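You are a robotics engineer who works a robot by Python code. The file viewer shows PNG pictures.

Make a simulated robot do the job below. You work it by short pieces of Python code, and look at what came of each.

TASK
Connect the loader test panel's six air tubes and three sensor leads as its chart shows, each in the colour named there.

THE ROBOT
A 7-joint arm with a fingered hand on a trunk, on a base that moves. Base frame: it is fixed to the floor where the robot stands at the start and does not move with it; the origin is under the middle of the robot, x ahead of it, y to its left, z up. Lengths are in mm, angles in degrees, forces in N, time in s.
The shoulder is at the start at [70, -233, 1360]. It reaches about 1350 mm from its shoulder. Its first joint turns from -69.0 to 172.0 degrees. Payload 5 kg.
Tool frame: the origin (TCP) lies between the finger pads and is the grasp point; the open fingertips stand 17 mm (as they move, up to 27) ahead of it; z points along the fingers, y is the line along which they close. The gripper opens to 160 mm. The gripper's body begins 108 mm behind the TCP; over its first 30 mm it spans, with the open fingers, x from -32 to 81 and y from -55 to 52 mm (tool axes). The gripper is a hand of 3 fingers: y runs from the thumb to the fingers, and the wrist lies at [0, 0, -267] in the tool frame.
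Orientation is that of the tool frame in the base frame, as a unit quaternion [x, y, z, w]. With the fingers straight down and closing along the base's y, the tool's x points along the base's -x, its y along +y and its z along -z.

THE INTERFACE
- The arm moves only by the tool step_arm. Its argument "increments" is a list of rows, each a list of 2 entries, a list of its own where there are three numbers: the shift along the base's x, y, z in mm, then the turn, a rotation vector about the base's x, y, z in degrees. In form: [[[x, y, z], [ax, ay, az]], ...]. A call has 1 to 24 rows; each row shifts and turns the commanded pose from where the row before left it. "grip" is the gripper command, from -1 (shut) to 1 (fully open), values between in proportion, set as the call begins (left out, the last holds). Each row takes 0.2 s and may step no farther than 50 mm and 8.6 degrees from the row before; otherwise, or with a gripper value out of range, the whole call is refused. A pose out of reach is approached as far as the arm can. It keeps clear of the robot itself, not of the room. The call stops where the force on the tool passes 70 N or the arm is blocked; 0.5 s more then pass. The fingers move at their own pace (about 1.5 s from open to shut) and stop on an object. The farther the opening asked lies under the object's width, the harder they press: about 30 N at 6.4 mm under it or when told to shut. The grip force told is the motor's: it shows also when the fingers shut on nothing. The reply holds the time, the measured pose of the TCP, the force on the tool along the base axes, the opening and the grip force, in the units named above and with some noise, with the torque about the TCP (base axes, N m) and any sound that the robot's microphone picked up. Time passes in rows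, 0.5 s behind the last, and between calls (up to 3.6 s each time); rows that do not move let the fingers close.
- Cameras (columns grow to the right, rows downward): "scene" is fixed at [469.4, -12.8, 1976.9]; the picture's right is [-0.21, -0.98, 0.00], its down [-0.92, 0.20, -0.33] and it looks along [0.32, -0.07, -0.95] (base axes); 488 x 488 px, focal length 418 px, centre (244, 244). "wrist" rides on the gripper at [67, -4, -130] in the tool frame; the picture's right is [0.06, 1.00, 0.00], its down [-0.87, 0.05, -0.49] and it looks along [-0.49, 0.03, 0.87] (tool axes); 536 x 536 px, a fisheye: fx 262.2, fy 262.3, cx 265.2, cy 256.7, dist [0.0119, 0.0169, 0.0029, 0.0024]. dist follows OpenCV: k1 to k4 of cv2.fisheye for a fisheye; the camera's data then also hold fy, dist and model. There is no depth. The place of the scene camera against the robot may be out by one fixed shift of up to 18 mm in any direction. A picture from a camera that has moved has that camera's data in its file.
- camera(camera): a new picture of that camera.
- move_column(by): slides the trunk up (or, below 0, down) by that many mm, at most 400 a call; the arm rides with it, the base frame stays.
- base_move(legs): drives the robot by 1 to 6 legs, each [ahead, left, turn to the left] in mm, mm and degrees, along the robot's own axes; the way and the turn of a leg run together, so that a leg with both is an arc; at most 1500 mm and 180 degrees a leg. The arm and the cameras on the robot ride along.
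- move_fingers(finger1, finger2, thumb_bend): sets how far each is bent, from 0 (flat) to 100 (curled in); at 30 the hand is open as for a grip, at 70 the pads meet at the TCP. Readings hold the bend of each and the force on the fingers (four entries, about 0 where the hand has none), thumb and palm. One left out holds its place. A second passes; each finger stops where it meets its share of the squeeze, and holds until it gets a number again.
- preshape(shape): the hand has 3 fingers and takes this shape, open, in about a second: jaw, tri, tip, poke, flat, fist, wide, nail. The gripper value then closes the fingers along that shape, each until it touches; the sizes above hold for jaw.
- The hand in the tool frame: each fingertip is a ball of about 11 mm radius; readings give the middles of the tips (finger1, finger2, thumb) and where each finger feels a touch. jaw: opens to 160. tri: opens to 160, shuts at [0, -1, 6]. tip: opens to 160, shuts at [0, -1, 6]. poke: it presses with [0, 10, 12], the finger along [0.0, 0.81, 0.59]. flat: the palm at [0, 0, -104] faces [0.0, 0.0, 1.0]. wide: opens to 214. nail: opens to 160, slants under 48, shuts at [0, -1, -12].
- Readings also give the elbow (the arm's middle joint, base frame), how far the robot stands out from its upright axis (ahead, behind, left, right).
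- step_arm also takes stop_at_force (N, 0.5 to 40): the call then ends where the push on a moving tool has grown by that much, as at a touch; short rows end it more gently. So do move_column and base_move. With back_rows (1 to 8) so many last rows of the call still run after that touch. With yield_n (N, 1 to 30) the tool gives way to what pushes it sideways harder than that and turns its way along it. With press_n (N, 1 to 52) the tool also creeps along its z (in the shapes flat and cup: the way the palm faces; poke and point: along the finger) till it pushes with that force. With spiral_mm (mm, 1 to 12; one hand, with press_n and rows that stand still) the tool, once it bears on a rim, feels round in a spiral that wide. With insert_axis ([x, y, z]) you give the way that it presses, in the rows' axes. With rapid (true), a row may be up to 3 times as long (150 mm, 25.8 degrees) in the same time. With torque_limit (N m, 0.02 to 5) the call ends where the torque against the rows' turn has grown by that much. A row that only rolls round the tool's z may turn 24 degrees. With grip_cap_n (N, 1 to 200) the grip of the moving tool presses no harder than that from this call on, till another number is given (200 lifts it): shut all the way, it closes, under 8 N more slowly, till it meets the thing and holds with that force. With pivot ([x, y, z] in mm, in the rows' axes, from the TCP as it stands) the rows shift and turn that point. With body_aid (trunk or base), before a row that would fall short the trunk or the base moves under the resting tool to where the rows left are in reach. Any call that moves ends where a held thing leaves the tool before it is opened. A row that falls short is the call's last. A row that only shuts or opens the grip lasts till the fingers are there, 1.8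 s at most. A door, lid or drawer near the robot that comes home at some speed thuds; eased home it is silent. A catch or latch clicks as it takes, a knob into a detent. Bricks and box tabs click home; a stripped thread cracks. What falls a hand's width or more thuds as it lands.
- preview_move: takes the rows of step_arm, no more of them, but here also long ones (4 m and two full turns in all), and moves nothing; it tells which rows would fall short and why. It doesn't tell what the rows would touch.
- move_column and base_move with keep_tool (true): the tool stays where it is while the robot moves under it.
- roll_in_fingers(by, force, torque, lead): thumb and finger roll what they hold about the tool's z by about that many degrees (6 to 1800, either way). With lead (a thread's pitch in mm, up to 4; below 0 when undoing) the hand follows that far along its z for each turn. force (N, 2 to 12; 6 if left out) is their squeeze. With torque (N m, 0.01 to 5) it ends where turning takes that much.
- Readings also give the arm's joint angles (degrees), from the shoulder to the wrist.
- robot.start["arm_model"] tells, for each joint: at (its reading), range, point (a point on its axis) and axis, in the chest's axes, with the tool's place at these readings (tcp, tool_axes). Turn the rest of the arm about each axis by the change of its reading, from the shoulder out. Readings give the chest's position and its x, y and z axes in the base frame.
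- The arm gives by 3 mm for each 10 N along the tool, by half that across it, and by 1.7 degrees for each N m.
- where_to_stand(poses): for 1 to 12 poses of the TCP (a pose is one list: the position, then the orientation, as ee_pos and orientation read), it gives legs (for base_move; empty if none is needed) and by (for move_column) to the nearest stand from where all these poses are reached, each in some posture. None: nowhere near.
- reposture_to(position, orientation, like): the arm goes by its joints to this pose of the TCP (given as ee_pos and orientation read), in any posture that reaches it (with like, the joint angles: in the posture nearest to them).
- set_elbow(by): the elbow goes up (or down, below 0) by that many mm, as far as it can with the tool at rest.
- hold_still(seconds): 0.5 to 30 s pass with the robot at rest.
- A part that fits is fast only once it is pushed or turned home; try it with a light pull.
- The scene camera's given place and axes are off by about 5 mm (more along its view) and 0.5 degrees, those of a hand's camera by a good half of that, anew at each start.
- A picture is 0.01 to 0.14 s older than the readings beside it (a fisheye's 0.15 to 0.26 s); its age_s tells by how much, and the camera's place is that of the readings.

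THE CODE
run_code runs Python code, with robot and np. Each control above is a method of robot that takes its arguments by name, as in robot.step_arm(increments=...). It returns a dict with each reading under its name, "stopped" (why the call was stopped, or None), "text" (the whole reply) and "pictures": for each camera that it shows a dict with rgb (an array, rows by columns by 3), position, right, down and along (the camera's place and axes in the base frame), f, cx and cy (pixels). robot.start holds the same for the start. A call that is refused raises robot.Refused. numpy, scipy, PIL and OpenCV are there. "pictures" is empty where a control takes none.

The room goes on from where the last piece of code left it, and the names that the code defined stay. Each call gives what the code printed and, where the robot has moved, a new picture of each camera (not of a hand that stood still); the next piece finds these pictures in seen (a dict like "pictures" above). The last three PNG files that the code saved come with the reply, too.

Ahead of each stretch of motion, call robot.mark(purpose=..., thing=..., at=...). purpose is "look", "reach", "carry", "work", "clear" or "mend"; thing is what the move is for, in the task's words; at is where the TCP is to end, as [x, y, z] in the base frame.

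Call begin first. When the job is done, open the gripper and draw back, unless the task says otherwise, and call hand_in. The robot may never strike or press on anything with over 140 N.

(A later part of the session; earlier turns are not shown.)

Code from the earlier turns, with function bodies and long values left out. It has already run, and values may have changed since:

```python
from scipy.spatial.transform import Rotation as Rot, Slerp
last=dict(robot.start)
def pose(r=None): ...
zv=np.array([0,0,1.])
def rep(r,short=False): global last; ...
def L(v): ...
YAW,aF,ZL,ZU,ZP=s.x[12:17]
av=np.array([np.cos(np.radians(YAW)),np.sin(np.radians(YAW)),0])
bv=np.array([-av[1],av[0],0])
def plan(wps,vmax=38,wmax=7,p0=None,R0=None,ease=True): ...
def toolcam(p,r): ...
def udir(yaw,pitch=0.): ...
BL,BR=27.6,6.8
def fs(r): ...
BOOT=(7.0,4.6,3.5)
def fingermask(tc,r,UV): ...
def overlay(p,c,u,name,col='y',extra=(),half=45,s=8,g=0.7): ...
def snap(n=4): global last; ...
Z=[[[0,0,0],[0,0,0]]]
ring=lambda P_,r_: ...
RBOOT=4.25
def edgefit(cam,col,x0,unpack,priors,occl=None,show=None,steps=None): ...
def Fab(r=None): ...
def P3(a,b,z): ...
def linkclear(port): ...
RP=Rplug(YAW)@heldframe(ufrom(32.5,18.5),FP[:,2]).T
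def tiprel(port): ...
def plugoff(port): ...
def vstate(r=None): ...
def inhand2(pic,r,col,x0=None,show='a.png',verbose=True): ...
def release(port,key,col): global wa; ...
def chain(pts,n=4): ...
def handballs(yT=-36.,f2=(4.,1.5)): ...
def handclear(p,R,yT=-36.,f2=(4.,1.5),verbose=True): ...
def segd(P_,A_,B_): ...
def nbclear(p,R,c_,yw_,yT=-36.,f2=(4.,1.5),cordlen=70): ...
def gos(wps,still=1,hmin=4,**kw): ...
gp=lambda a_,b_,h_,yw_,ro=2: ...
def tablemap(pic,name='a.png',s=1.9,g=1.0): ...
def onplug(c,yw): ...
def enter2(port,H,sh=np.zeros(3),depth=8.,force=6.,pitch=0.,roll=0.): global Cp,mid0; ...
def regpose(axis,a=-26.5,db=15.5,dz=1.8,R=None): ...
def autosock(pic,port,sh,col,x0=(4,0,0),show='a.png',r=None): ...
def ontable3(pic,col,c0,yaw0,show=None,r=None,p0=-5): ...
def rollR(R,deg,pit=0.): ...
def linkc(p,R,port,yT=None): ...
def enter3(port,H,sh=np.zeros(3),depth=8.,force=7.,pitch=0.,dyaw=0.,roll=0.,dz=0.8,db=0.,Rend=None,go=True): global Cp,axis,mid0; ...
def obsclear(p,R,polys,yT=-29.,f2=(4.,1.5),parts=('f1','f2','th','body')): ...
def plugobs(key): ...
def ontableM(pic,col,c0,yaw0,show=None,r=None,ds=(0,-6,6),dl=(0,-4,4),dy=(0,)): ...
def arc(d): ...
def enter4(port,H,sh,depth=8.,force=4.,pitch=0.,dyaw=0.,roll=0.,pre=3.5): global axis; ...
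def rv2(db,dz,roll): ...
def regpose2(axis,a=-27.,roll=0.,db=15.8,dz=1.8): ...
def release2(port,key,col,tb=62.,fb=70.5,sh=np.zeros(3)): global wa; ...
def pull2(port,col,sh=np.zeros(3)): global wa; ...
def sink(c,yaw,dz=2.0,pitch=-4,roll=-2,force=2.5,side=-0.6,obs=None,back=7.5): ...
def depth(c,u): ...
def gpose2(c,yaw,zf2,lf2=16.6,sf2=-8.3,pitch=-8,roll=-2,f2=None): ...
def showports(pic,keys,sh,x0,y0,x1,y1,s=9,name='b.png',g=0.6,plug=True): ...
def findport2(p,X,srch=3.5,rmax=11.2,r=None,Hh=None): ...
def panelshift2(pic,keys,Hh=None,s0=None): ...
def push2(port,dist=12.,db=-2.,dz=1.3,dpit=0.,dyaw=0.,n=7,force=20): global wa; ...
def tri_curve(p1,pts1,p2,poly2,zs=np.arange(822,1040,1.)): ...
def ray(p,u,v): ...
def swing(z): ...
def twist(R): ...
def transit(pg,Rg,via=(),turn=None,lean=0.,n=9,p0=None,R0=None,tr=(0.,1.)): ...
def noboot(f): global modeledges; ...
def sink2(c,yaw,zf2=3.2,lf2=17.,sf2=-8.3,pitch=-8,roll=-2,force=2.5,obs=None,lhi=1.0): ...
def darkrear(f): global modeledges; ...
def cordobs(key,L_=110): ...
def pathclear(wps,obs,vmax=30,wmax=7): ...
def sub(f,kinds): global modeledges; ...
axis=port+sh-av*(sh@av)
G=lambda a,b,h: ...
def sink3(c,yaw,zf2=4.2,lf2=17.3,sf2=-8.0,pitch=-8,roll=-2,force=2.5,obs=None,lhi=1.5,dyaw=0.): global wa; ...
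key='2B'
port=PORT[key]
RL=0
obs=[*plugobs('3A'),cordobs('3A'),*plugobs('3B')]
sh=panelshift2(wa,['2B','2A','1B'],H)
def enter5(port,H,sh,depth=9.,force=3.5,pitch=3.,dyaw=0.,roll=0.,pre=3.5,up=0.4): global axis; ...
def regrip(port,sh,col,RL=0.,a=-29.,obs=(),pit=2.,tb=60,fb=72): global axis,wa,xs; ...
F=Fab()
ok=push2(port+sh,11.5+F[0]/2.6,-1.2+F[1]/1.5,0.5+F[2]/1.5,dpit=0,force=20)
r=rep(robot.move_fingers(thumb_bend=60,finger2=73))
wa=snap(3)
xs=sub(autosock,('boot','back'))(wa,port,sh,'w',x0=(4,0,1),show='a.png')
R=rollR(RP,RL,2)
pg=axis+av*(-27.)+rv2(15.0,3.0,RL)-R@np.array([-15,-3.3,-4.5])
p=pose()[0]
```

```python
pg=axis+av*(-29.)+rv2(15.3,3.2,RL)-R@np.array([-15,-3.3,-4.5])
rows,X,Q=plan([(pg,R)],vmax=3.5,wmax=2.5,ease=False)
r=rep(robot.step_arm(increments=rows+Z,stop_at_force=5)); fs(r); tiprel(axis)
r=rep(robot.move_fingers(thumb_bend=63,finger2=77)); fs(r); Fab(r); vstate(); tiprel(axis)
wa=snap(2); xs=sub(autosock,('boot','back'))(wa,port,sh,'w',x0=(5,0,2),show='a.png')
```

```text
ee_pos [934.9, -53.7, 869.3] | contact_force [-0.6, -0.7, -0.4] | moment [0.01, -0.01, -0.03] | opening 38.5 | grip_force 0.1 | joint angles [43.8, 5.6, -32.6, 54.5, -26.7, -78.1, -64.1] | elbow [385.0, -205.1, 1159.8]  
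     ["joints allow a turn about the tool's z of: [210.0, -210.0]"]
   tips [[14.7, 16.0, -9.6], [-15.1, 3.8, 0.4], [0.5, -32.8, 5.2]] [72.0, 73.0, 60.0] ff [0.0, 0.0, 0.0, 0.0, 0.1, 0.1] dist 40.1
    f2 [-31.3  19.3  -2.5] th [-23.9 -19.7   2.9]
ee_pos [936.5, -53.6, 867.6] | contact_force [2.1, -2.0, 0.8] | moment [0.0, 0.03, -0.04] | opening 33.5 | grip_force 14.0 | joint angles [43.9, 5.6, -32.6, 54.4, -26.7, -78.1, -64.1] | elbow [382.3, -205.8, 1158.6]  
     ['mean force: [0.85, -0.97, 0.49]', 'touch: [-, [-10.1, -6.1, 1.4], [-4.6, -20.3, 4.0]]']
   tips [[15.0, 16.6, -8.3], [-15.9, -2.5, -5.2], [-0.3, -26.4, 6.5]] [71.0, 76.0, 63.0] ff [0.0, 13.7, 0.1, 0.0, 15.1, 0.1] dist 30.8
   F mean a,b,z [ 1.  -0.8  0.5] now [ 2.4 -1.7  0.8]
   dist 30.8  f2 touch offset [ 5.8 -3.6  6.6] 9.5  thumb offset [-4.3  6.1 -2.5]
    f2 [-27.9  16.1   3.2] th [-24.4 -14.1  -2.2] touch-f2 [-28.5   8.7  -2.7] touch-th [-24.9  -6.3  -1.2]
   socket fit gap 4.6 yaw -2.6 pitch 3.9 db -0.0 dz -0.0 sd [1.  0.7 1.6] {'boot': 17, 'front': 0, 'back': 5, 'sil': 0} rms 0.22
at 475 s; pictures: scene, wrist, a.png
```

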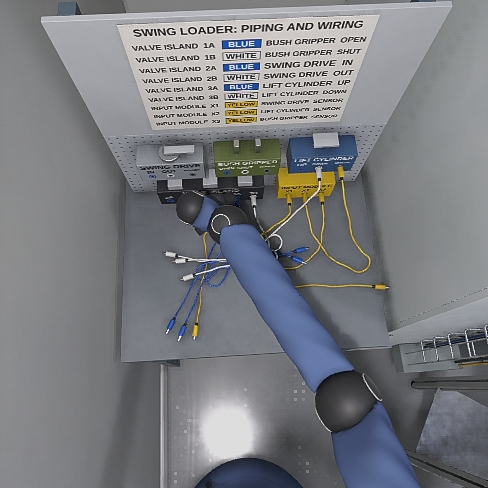

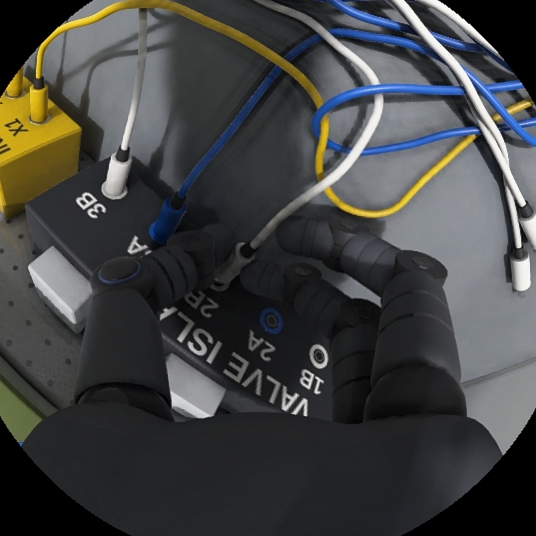

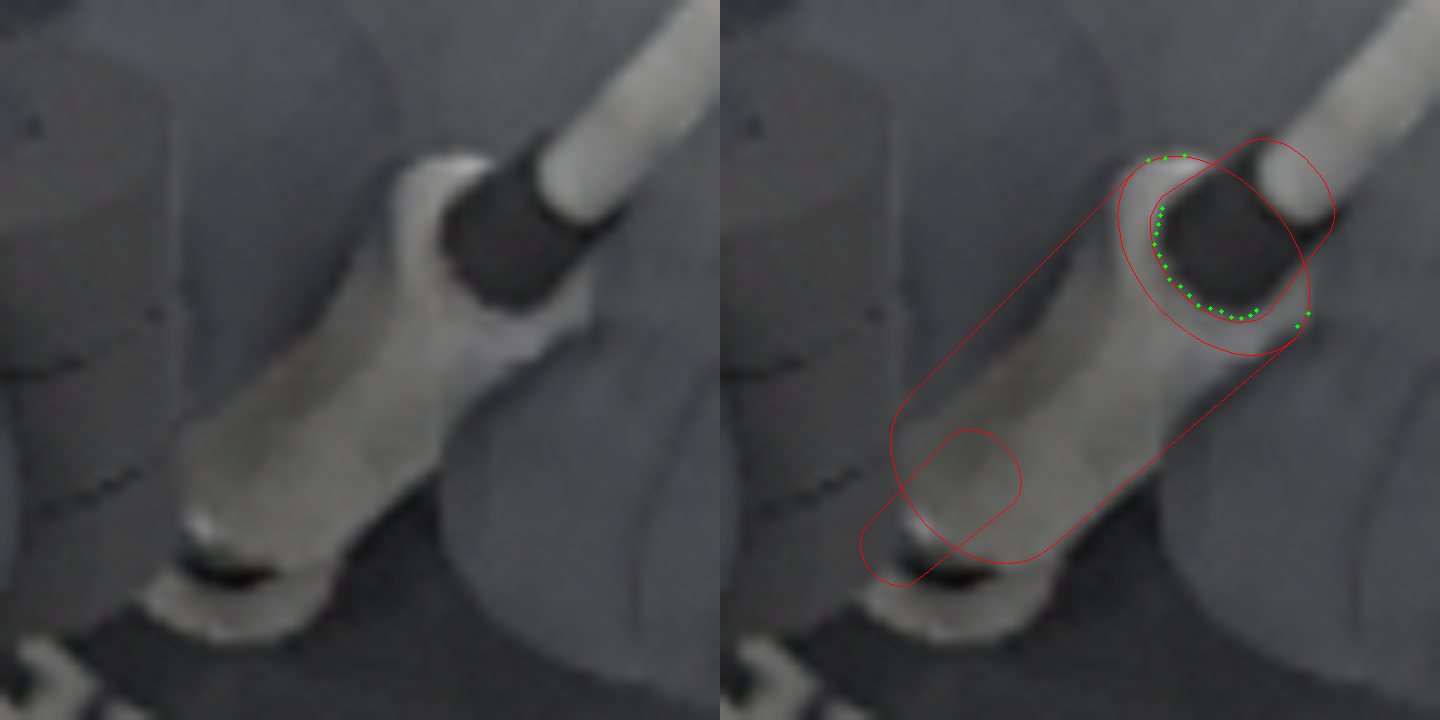

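```python
r=rep(robot.move_fingers(thumb_bend=68)); fs(r); F=Fab(r); vstate(); tiprel(axis); o=plugoff(axis)
wa=snap(2); xs=sub(autosock,('boot','back'))(wa,port,sh,'w',x0=(5,-3,4),show='a.png')
```

```text
ee_pos [935.7, -53.7, 870.0] | contact_force [-2.6, -2.3, 2.7] | moment [-0.06, -0.05, -0.15] | opening 34.2 | grip_force 14.9 | joint angles [43.8, 5.6, -32.7, 54.6, -26.5, -78.2, -64.0] | elbow [383.3, -203.8, 1157.4]  
     ['mean force: [-0.31, -2.41, 2.58]', 'touch: [-, [-9.8, -7.1, 4.6], [-5.9, -19.8, 7.0]]']
   tips [[15.0, 16.6, -8.3], [-14.7, -2.0, -2.8], [0.9, -26.0, 10.0]] [71.0, 76.0, 68.0] ff [0.0, 14.4, 0.0, 0.1, 15.4, 0.0] dist 31.4
   F mean a,b,z [ 0.  -2.4  2.6] now [-2.2 -2.7  2.7]
   dist 31.4  f2 touch offset [ 4.9 -5.1  7.4] 10.2  thumb offset [-6.8  6.2 -3. ]
    f2 [-29.1  15.1   3.1] th [-25.2 -15.4  -3.2] touch-f2 [-27.9   6.9  -2.9] touch-th [-23.9  -6.   -1.4]
   touch mid rel. axis [-25.9   0.5  -2.1]
   socket fit gap 5.7 yaw -4.3 pitch 7.3 db 0.0 dz -0.0 sd [1.  0.7 1.9] {'boot': 17, 'front': 0, 'back': 3, 'sil': 0} rms 0.16
at 476 s; pictures: scene, wrist, a.png
```

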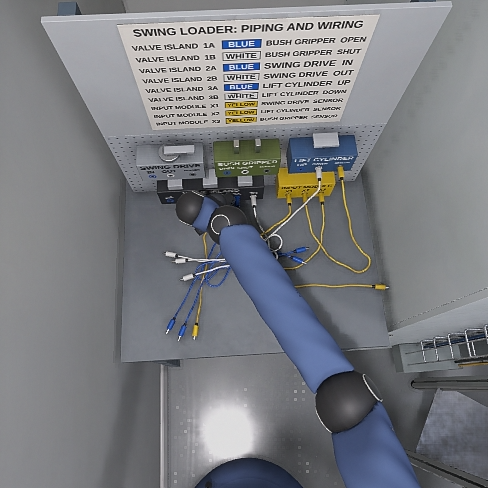

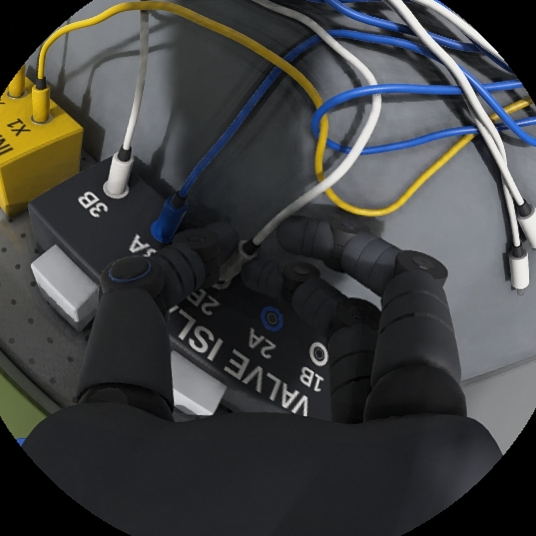

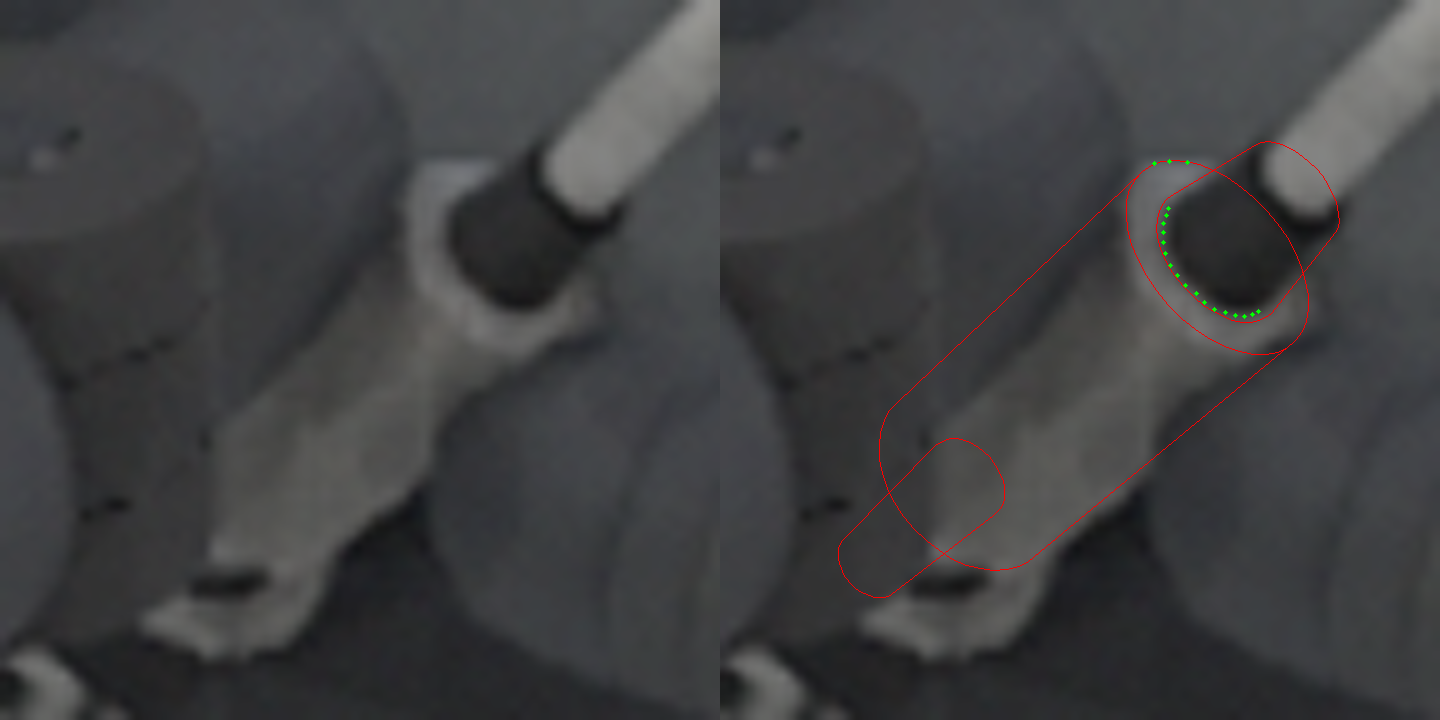

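```python
r=rep(robot.step_arm(increments=[[L((-bv*2.5+zv*3.5+av*1.0)/2),[0,0,0]]]*2)); fs(r); Fab()
r=rep(robot.move_fingers(thumb_bend=68,finger2=82)); fs(r); F=Fab(r); vstate(); tiprel(axis); o=plugoff(axis)
wa=snap(2); xs=sub(autosock,('boot','back'))(wa,port,sh,'w',x0=(5,-1,2),show='a.png')
```

```text
ee_pos [933.0, -55.2, 871.8] | contact_force [-0.3, 0.0, -1.0] | moment [-0.02, -0.01, -0.03] | opening 33.9 | grip_force 14.1 | joint angles [43.7, 5.7, -32.2, 55.2, -27.1, -78.6, -64.1] | elbow [384.6, -206.5, 1155.6]  
     ['touch: [-, [-9.5, -5.0, 5.0], [-5.2, -19.5, 6.8]]', "joints allow a turn about the tool's z of: [210.0, -210.0]"]
   tips [[15.0, 16.6, -8.3], [-15.0, -1.0, -2.3], [-0.4, -24.8, 9.7]] [71.0, 75.0, 68.0] ff [0.1, 14.9, 0.0, 0.0, 13.0, 0.1] dist 30.4
   F mean a,b,z [-0.3 -0.  -1. ] now [-0.3 -0.  -1. ]
ee_pos [935.8, -57.2, 872.3] | contact_force [1.6, -2.5, -0.2] | moment [0.0, 0.06, -0.11] | opening 31.4 | grip_force 14.7 | joint angles [43.8, 5.7, -32.1, 54.9, -27.0, -78.6, -64.1] | elbow [381.2, -204.7, 1157.5]  
     ['mean force: [1.0, -1.34, -0.98]', 'touch: [-, [-10.4, -4.3, 2.0], [-5.0, -15.9, 5.6]]']
   tips [[15.0, 16.6, -8.3], [-14.9, 1.3, -2.6], [-0.2, -23.0, 7.3]] [71.0, 75.0, 67.0] ff [0.0, 14.3, 0.0, 0.0, 15.8, 0.0] dist 30.1
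   F mean a,b,z [ 1.2 -1.2 -1. ] now [ 1.9 -2.2 -0.2]
   dist 30.1  f2 touch offset [ 4.5 -5.6  4.6] 8.5  thumb offset [-4.8  7.1 -1.7]
    f2 [-29.9  14.4   4.1] th [-26.1 -15.3   0.6] touch-f2 [-29.1   6.5   0.9] touch-th [-26.4  -6.5   0.6]
   touch mid rel. axis [-27.7  -0.    0.8]
   socket fit gap 7.6 yaw -6.2 pitch -0.7 db 0.0 dz -0.0 sd [1.4 0.8 2. ] {'boot': 14, 'front': 0, 'back': 3, 'sil': 0} rms 0.11
at 478 s; pictures: scene, wrist, a.png
```

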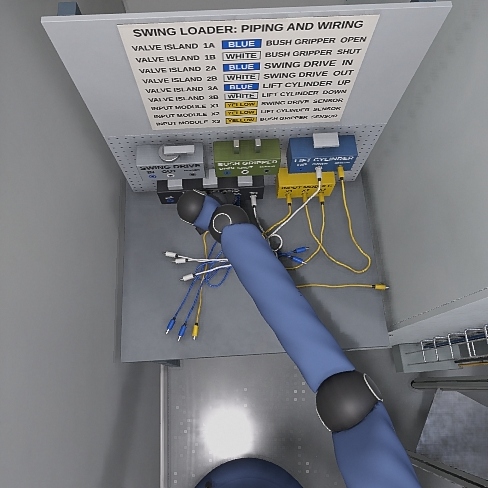

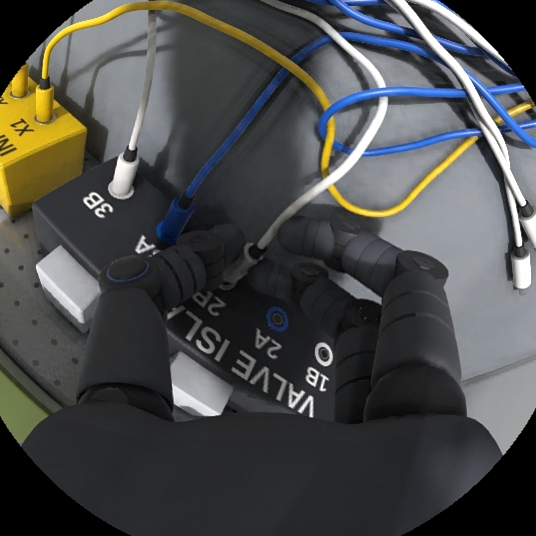

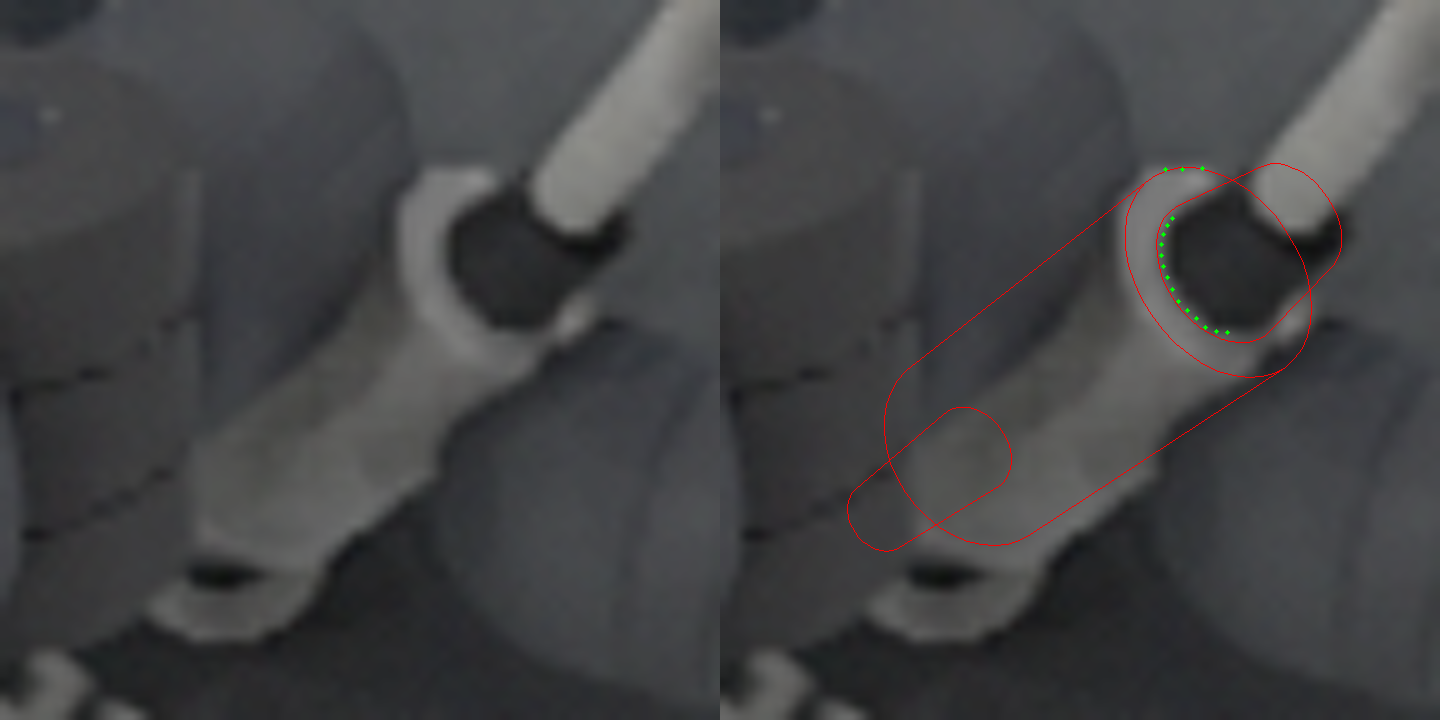

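```python
r=rep(robot.move_fingers(thumb_bend=59.5,finger2=72.5)); fs(r); Fab(r)
wa=snap(4); xs=autosock(wa,port,sh,'w',x0=(6,0,2),show='b.png'); xs=sub(autosock,('boot','back'))(wa,port,sh,'w',x0=xs[:3],show='a.png'); tiprel(axis)
F2R=np.array([-15,-2.5,-4.5]); THR=np.array([0,-26.5,6.])
def rimpose(axis,a,RL=0.,pit=2.,up=0.5):
    R=rollR(RP,RL,pit); d=R@(F2R-THR); n=np.cross(av,d); n/=np.linalg.norm(n)
    R=Rot.from_rotvec(n*np.arcsin(d@av/np.linalg.norm(d))).as_matrix()@R
    return axis+av*a+zv*up-R@((F2R+THR)/2),R
pg,Rg=rimpose(axis,-(xs[0]+BL+4.3),RL); p,R=pose()
print(np.round([(pg-p)@av,(pg-p)@bv,(pg-p)[2]],1),Rot.from_matrix(Rg@R.T).as_rotvec(degrees=True).round(1))
for t in (F2R,THR,last['fingertips'][0],last['fingertips'][1],last['fingertips'][2]):
    w_=pg+Rg@np.array(t)-axis; print(np.round([w_@av,w_@bv,w_[2]],1))
print(BOOT,RBOOT)
```

```text
ee_pos [936.1, -56.3, 873.2] | contact_force [-0.2, 0.5, -0.1] | moment [0.02, -0.03, 0.0] | opening 41.2 | grip_force 0.1 | joint angles [43.7, 5.7, -32.2, 55.0, -27.1, -78.5, -64.1] | elbow [381.2, -204.7, 1157.5]  
     ['mean force: [0.12, -0.66, -0.06]']
   tips [[15.0, 16.6, -8.3], [-14.2, 7.4, 2.9], [0.5, -34.9, 5.6]] [71.0, 72.0, 58.0] ff [0.0, 0.1, 0.0, 0.1, 0.1, 0.0] dist 44.9
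   F mean a,b,z [ 0.2 -0.6 -0.1] now [-0.3  0.5 -0.1]
   socket fit gap 11.5 yaw 0.0 pitch 0.2 db -0.6 dz 3.7 sd [1.  0.3 0.7] {'boot': 17, 'front': 9, 'back': 6, 'sil': 26} rms 0.32
   socket fit gap 7.8 yaw 0.2 pitch 0.0 db -0.1 dz -0.0 sd [0.9 0.6 1.3] {'boot': 17, 'front': 0, 'back': 6, 'sil': 0} rms 0.12
    f2 [-32.4  19.8  -3. ] th [-22.1 -22.8   6.3]
[-11.3   2.7  -4.6] [-0.1  1.  -7. ]
[-39.7  14.9   2.6]
[-39.7 -14.9  -1.6]
[-74.5  17.7  -5.6]
[-42.1  21.3  -7.7]
[-36.9 -22.2   1.5]
(7.0, 4.6, 3.5) 4.25
at 479 s; pictures: scene, wrist, b.png, a.png
```

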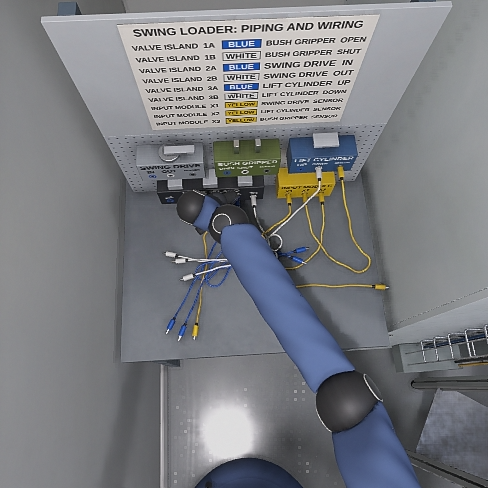

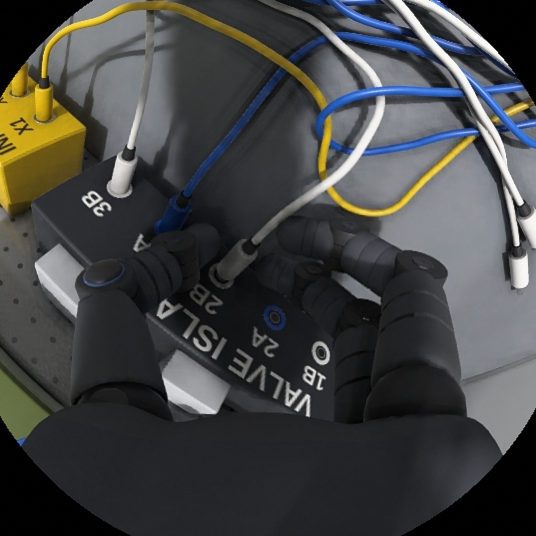

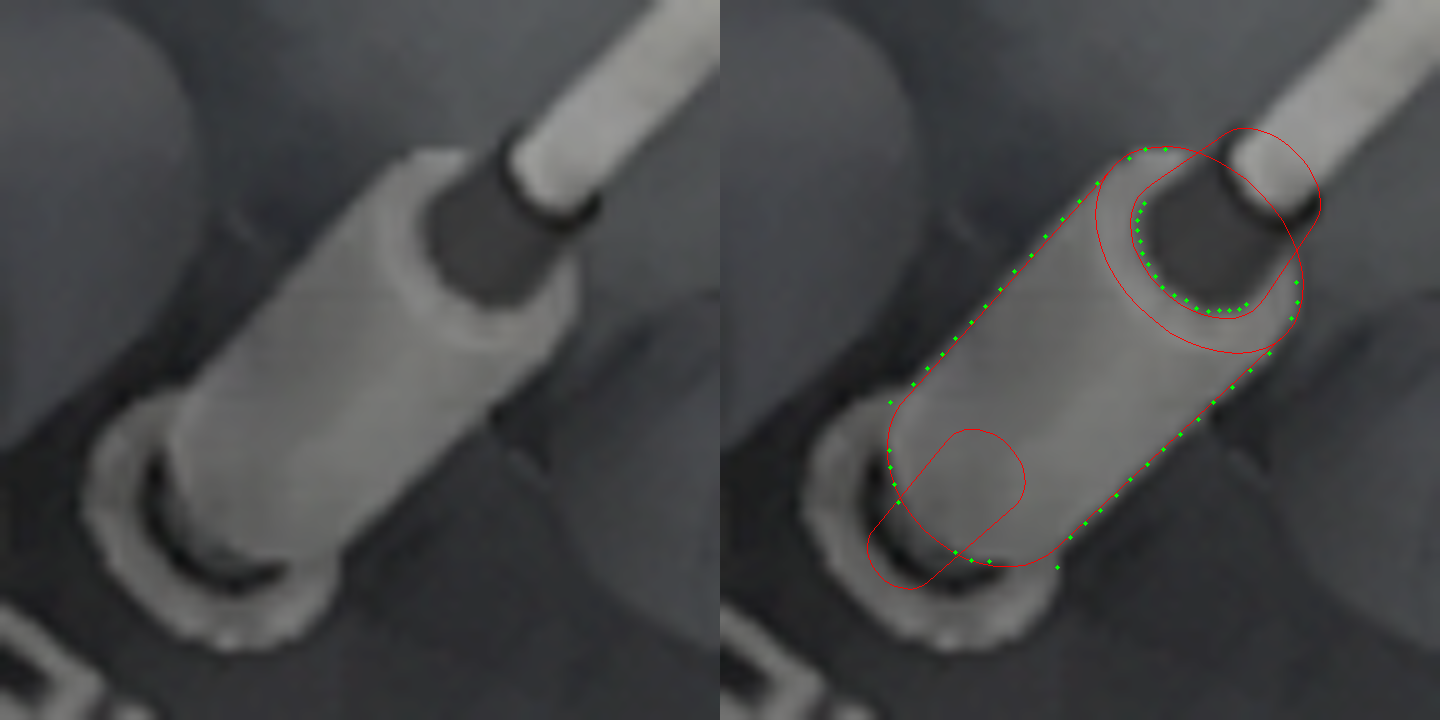

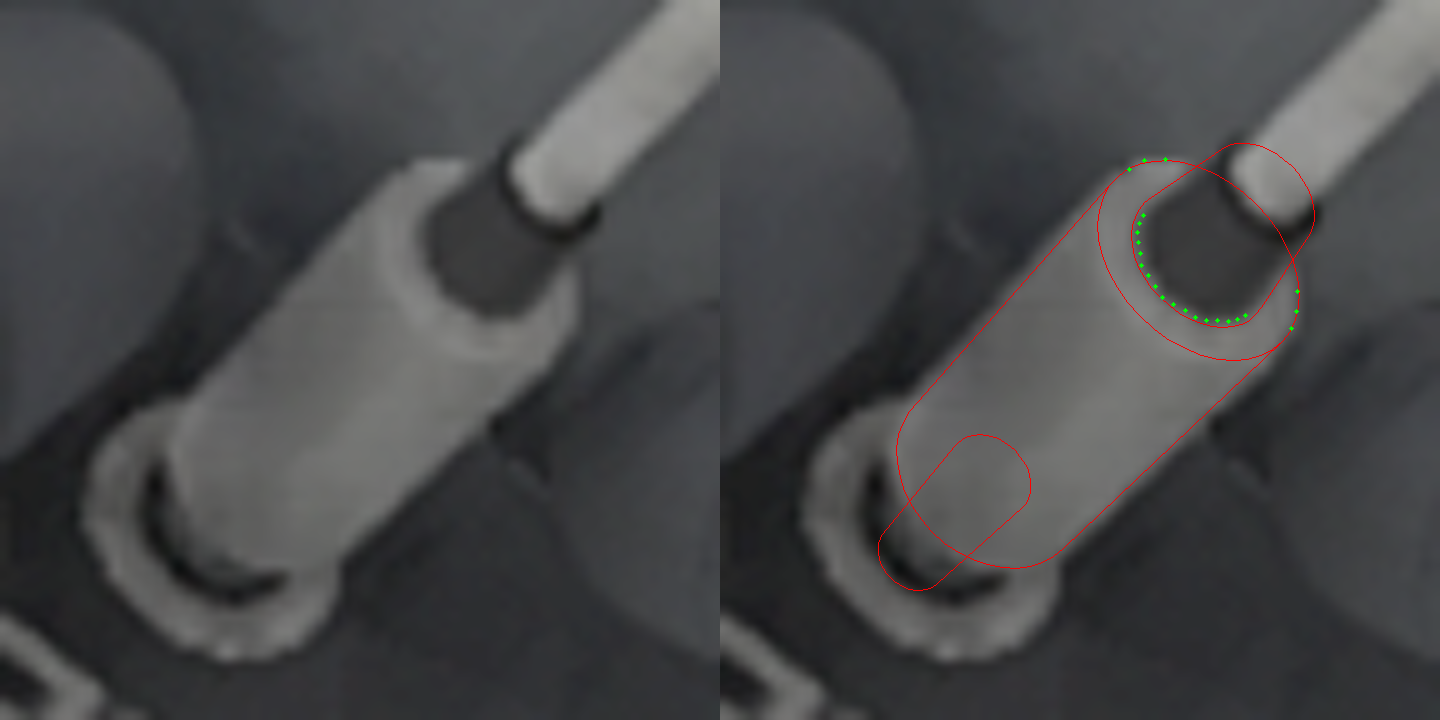

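```python
F2R=np.array([-15,-3.3,-4.7]); THR=np.array([0,-23.5,5.5])
pg,Rg=rimpose(axis,-(xs[0]-sh@av+BL+5.0),RL,up=0.3); p,R=pose()
yT=last['fingertips'][2][1]; f2n=tuple(last['fingertips'][1][1:])
rows,X,Q=plan([(pg,Rg)],vmax=4,wmax=3,ease=False)
own=([axis-av*11,axis-av*30],7.0)
print([obsclear(x_,q.as_matrix(),obs+[own],yT,f2n) for x_,q in zip(X,Q)])
r=rep(robot.step_arm(increments=rows+Z,stop_at_force=4)); fs(r); tiprel(axis)
assert not r['stopped']
r=rep(robot.move_fingers(thumb_bend=66,finger2=77.5)); fs(r); F=Fab(r); vstate(); tiprel(axis)
wa=snap(2); overlay(wa,port+sh-av*(BL/2+6),av,'a.png','w',extra=[ring(port+sh,9.6)],half=40,s=9,g=0.55)
```

```text
[[9.1, 12.6, 16.8, 54.9, 58.0, 3.6], [8.7, 11.6, 14.7, 54.5, 57.4, 4.5], [8.8, 11.0, 13.1, 54.3, 56.9, 4.9], [9.6, 10.5, 12.3, 54.4, 56.5, 5.1]]
ee_pos [925.0, -52.3, 868.2] | contact_force [0.4, -0.2, -0.4] | moment [0.0, 0.03, -0.01] | opening 39.6 | grip_force 0.1 | joint angles [43.2, 5.0, -32.0, 55.1, -25.7, -80.7, -62.2] | elbow [379.0, -203.1, 1154.8]  
     ["joints allow a turn about the tool's z of: [220.0, -210.0]"]
   tips [[15.0, 16.6, -8.3], [-15.0, 5.5, 2.5], [-0.9, -34.3, 5.0]] [71.0, 72.0, 59.0] ff [0.1, 0.1, 0.1, 0.1, 0.0, 0.0] dist 42.3
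    f2 [-40.8  19.5  -6.3] th [-33.7 -21.3   2.4]
ee_pos [924.9, -52.2, 867.7] | contact_force [-1.4, 0.9, -0.5] | moment [0.01, 0.01, 0.04] | opening 24.6 | grip_force 9.5 | joint angles [43.2, 5.0, -32.0, 55.1, -25.7, -80.7, -62.2] | elbow [379.0, -203.1, 1154.8]  
     ['mean force: [-0.71, 0.05, 0.06]', 'touch: [-, [-14.5, -9.7, -3.7], [-6.8, -15.7, -3.1]]']
   tips [[14.8, 15.4, -10.0], [-15.1, -3.1, -6.1], [0.4, -18.5, 3.5]] [72.0, 77.0, 66.0] ff [0.0, 10.7, 0.0, 0.1, 9.0, 0.0] dist 23.9
   F mean a,b,z [-0.7 -0.1  0.1] now [-1.5  0.7 -0.5]
   dist 23.9  f2 touch offset [ 0.6 -6.6  2.4] 7.0  thumb offset [-7.2  2.8 -6.6]
    f2 [-39.7  14.3   4. ] th [-42.5  -8.5  -2.3] touch-f2 [-36.5   8.1   4. ] touch-th [-40.   -1.1   4.1]
at 482 s; pictures: scene, wrist, a.png
```

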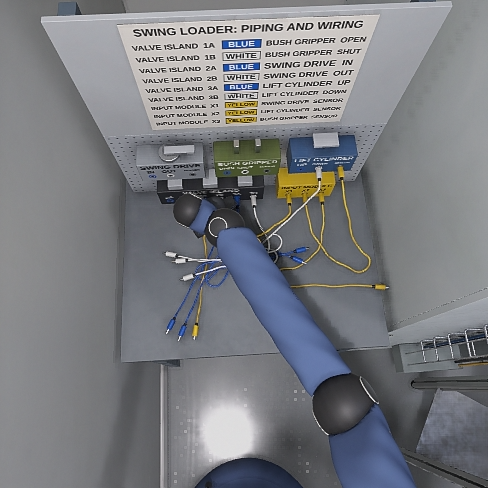

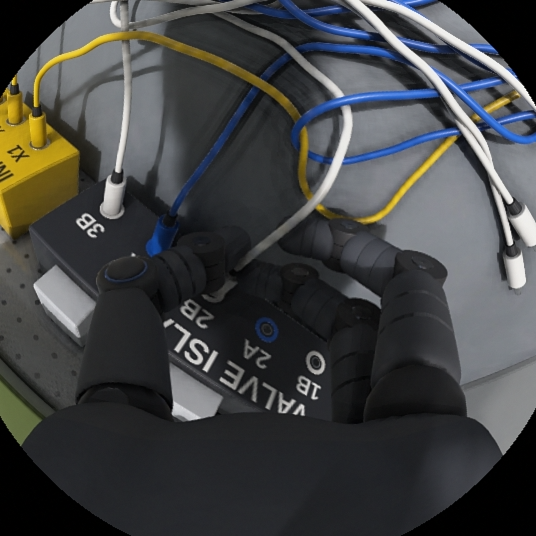

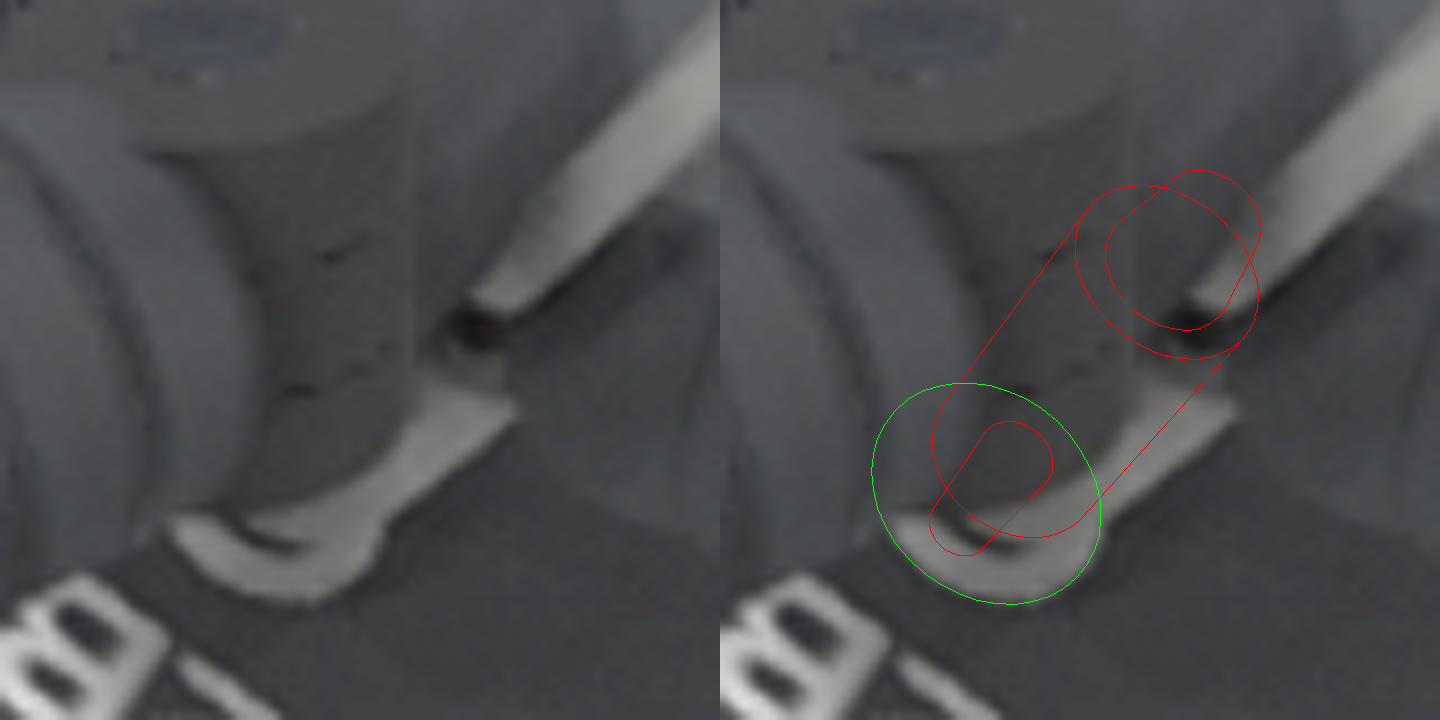

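```python
robot.mark(purpose='work',thing='white tube end home into VALVE ISLAND 2B',at=L(pose()[0]+av*9-bv*3-zv*3))
r=rep(robot.step_arm(increments=[[L((-bv*3.3-zv*3.5+av*3.5)/3),[0,0,0]]]*3+Z*2)); fs(r); F=Fab(r); vstate(); tiprel(axis); o=plugoff(axis)
wa=snap(2); overlay(wa,port+sh-av*(BL/2+5),av,'a.png','w',extra=[ring(port+sh,9.6)],half=40,s=9,g=0.55)
```

```text
ee_pos [927.5, -57.8, 861.5] | contact_force [-1.5, 1.6, -3.7] | moment [-0.02, 0.08, -0.01] | opening 19.8 | grip_force 3.1 | joint angles [43.4, 5.3, -32.1, 54.3, -25.6, -79.9, -62.3] | elbow [379.6, -201.8, 1152.8] | STOP stopped in row 5: the held thing left the tool; the commanded pose is now the measured one
     ['mean force: [-3.27, -0.94, -0.87]', 'touch: [-, [-13.2, -8.9, -5.9], -]', "joints allow a turn about the tool's z of: [220.0, -210.0]", 'stopped in row 5: the held thing left the tool; the commanded pose is now the measured one']
   tips [[14.8, 15.4, -10.0], [-15.1, -1.5, -3.6], [0.3, -13.7, -1.0]] [72.0, 76.0, 67.0] ff [0.0, 5.9, 0.0, 0.1, 0.0, 0.0] dist 19.8
   F mean a,b,z [-3.1 -1.4 -0.9] now [-1.7  1.4 -3.7]
   dist 19.8  f2 touch offset [ 1.9 -7.4 -2.3] 8.0  thumb offset None
    f2 [-36.3  10.   -5. ] th [-42.7  -8.8  -5.9] touch-f2 [-35.2   3.3  -0.7]
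   touch mid rel. axis [nan nan nan]
at 484 s; pictures: scene, wrist, a.png
```

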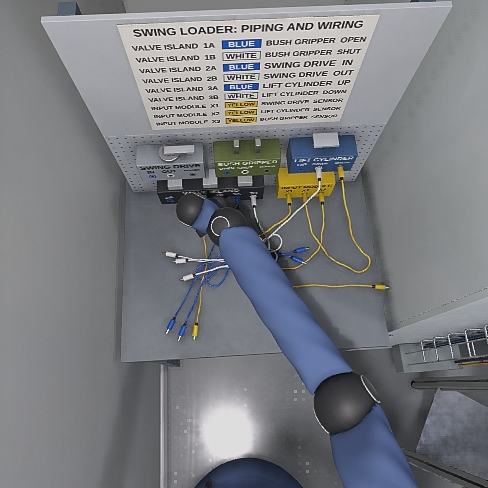

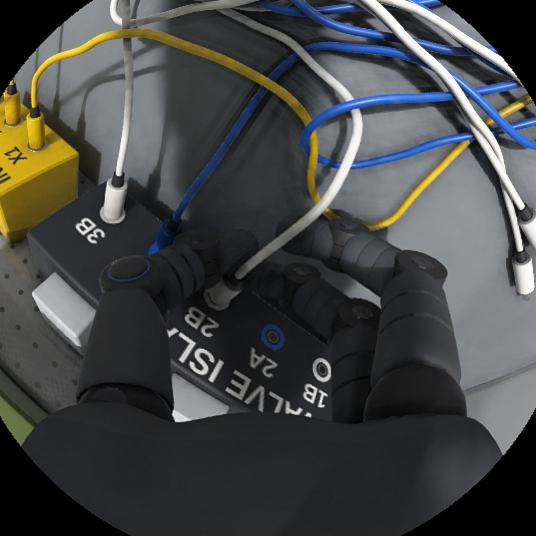

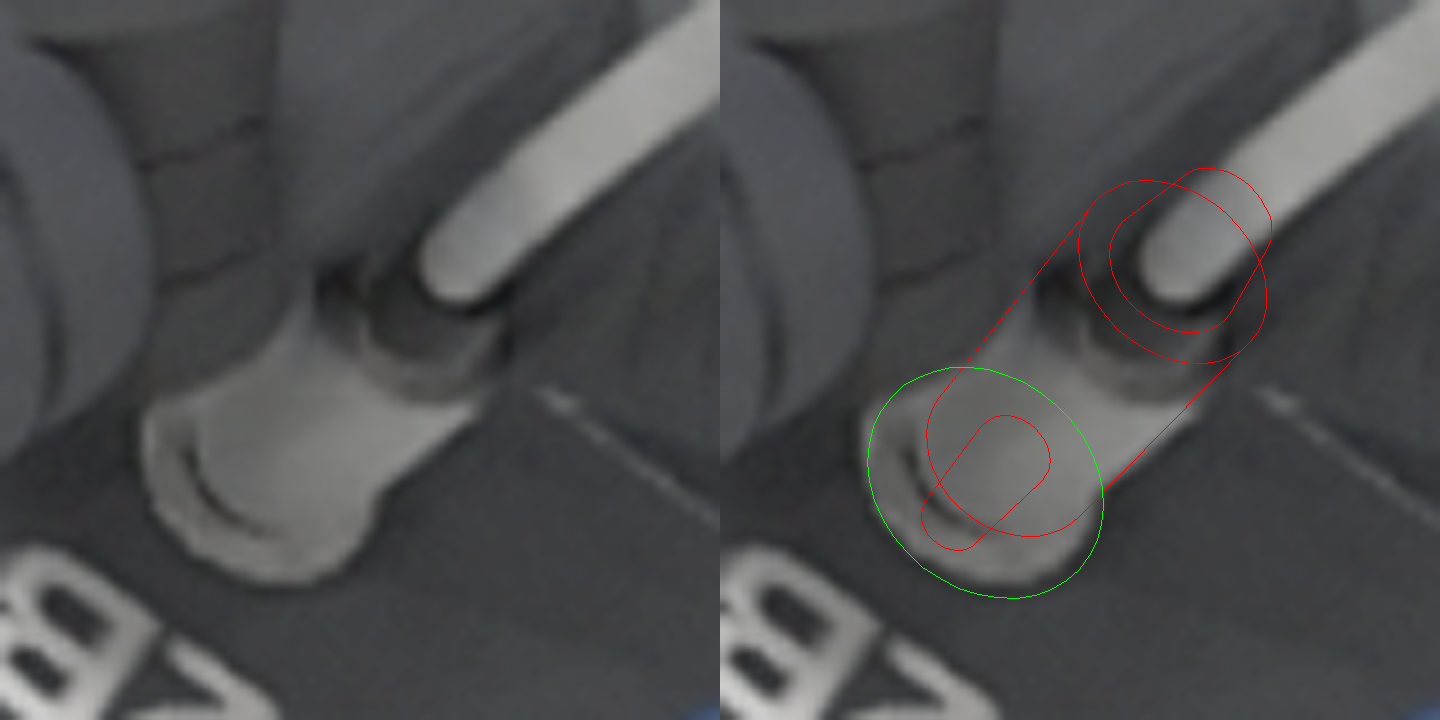

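```python
robot.mark(purpose='mend',thing='grip on the rim of the white plug in 2B',at=L(pose()[0]+av*5+zv*7))
r=rep(robot.move_fingers(thumb_bend=57,finger2=72.5)); fs(r); Fab(r)
wa=snap(4); xs=sub(autosock,('boot','back'))(wa,port,sh,'w',x0=(4,0,0),show='a.png'); tiprel(axis)
sh2=panelshift2(wa,['2A','1B'])
```

```text
ee_pos [927.8, -58.0, 864.9] | contact_force [-0.4, -0.3, 0.4] | moment [-0.02, -0.02, 0.03] | opening 41.6 | grip_force 0.1 | joint angles [43.4, 5.3, -32.1, 54.3, -25.6, -79.9, -62.3] | elbow [380.9, -205.2, 1155.6]  
     ['mean force: [-0.56, 0.38, -1.23]']
   tips [[14.8, 15.4, -10.0], [-15.3, 5.7, 2.8], [-0.1, -37.0, 3.1]] [72.0, 72.0, 56.0] ff [0.0, 0.1, 0.0, 0.1, 0.0, 0.0] dist 45.3
   F mean a,b,z [-0.6  0.3 -1.2] now [-0.4 -0.4  0.4]
   socket fit gap 7.5 yaw -4.1 pitch -3.1 db 0.1 dz 0.0 sd [1.2 0.7 1.4] {'boot': 15, 'front': 0, 'back': 6, 'sil': 0} rms 0.21
    f2 [-37.1  16.  -12. ] th [-30.4 -27.3  -0.2]
      2A [ 2.  -1.1] cost 0.05 vis 1.00
      1B [ 2.3 -1. ] cost 0.06 vis 1.00
   panel shift a,b,z [ 0.1  2.5 -0.8] cost 1.8
at 485 s; pictures: scene, wrist, a.png
```

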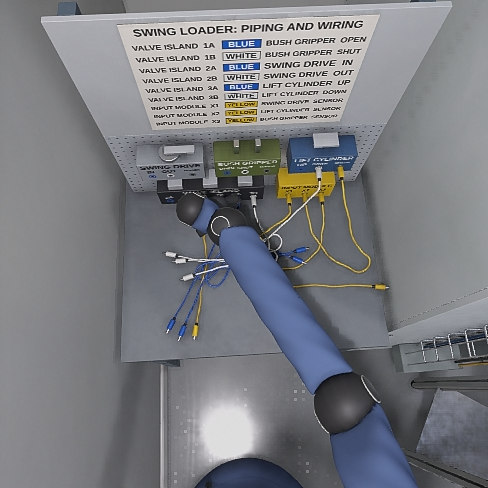

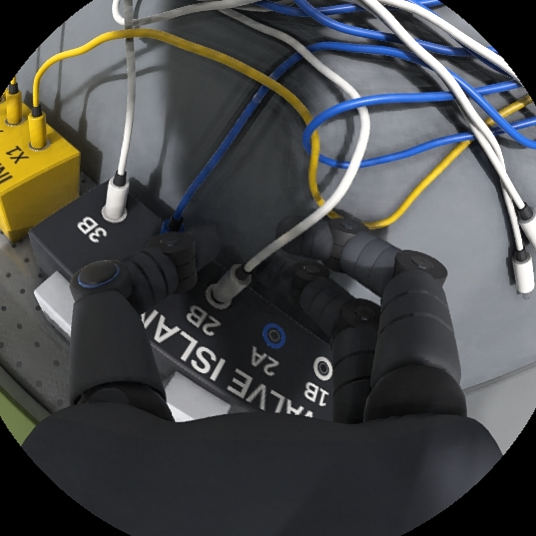

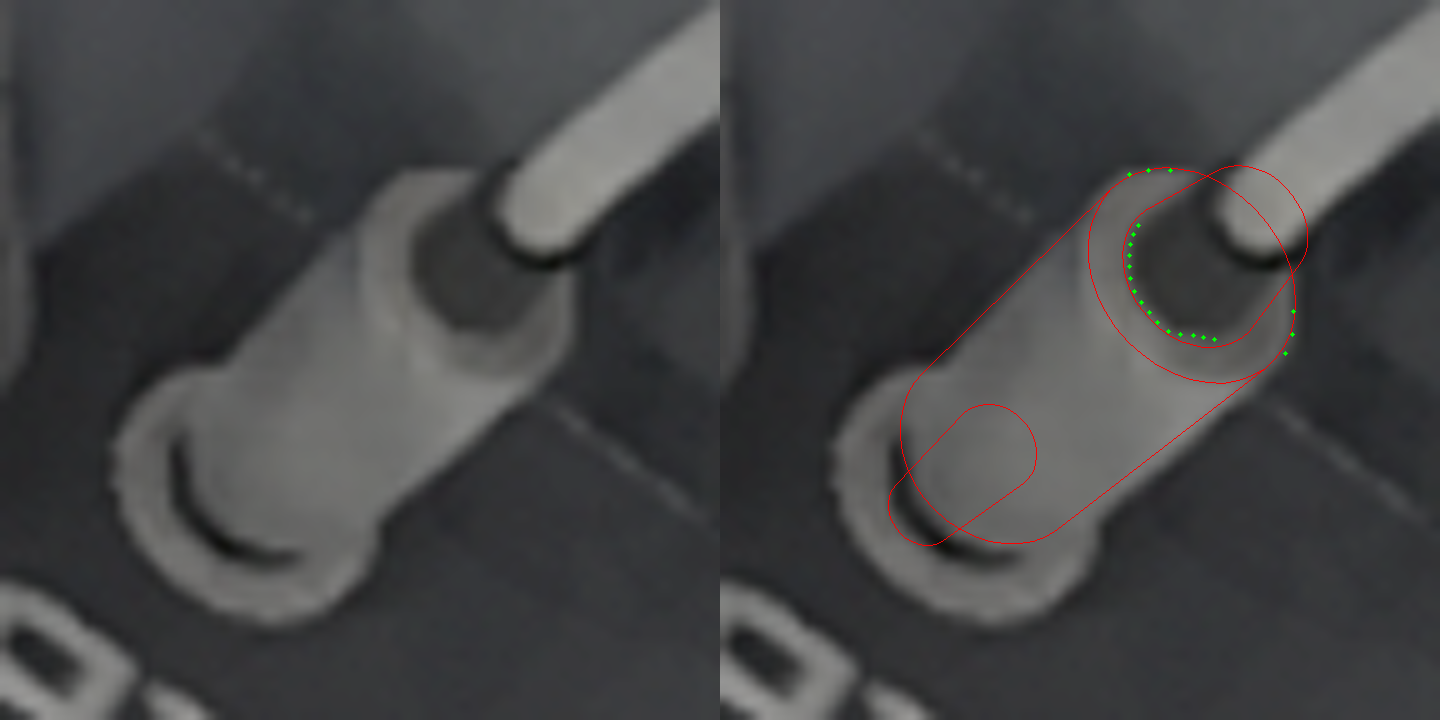

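```python
def sockfit(pic,port,sh,col,g0=5.,show='a.png',kinds=('boot','back','sil'),sp=2.):
    tc=toolcam(pic,last); oc=lambda UV:fingermask(tc,last,UV)
    def un(x):
        P_=port+sh+bv*x[3]+zv*x[4]; u=udir(YAW+x[1],x[2]); return P_+av*2-u*(x[0]+2+BL/2),u
    x,cnt,rms,sd=sub(edgefit,kinds)(pic,col,np.r_[g0,0,0,0,0],un,lambda x:[x[1]/sp,x[2]/sp,x[3]/0.3,x[4]/0.3],oc,show)
    print('   sockfit gap %.1f yaw %.1f pitch %.1f db %.1f dz %.1f'%tuple(x),'sd',sd[:3].round(1),cnt,'rms %.2f'%rms)
    c_,u_=un(x); return x,c_-u_*BL/2
sh2=panelshift2(wa,['2A','1B'],s0=sh2)
xs,rear=sockfit(wa,port,sh2,'w',5.); w_=rear-port-sh2; print(np.round([w_@av,w_@bv,w_[2]],1))
xs2,rear2=sockfit(wa,port,sh2,'w',5.,show='b.png',kinds=('boot','back'),sp=0.5); w_=rear2-port-sh2; print(np.round([w_@av,w_@bv,w_[2]],1))
```

```text
2A [ 0.1 -0.1] cost 0.05 vis 1.00
      1B [0.  0.1] cost 0.06 vis 1.00
   panel shift a,b,z [ 0.2  2.5 -0.8] cost 0.1
   sockfit gap 8.6 yaw -1.9 pitch -5.0 db -0.0 dz 0.3 sd [1.4 0.4 1.6] {'boot': 14, 'front': 0, 'back': 6, 'sil': 25} rms 0.37
[-36.    1.3   3.6]
   sockfit gap 4.4 yaw -2.3 pitch -0.4 db 0.1 dz 0.1 sd [0.6 0.6 0.6] {'boot': 15, 'front': 0, 'back': 6, 'sil': 0} rms 0.27
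[-32.    1.5   0.3]
at 485 s; pictures: a.png, b.png
```

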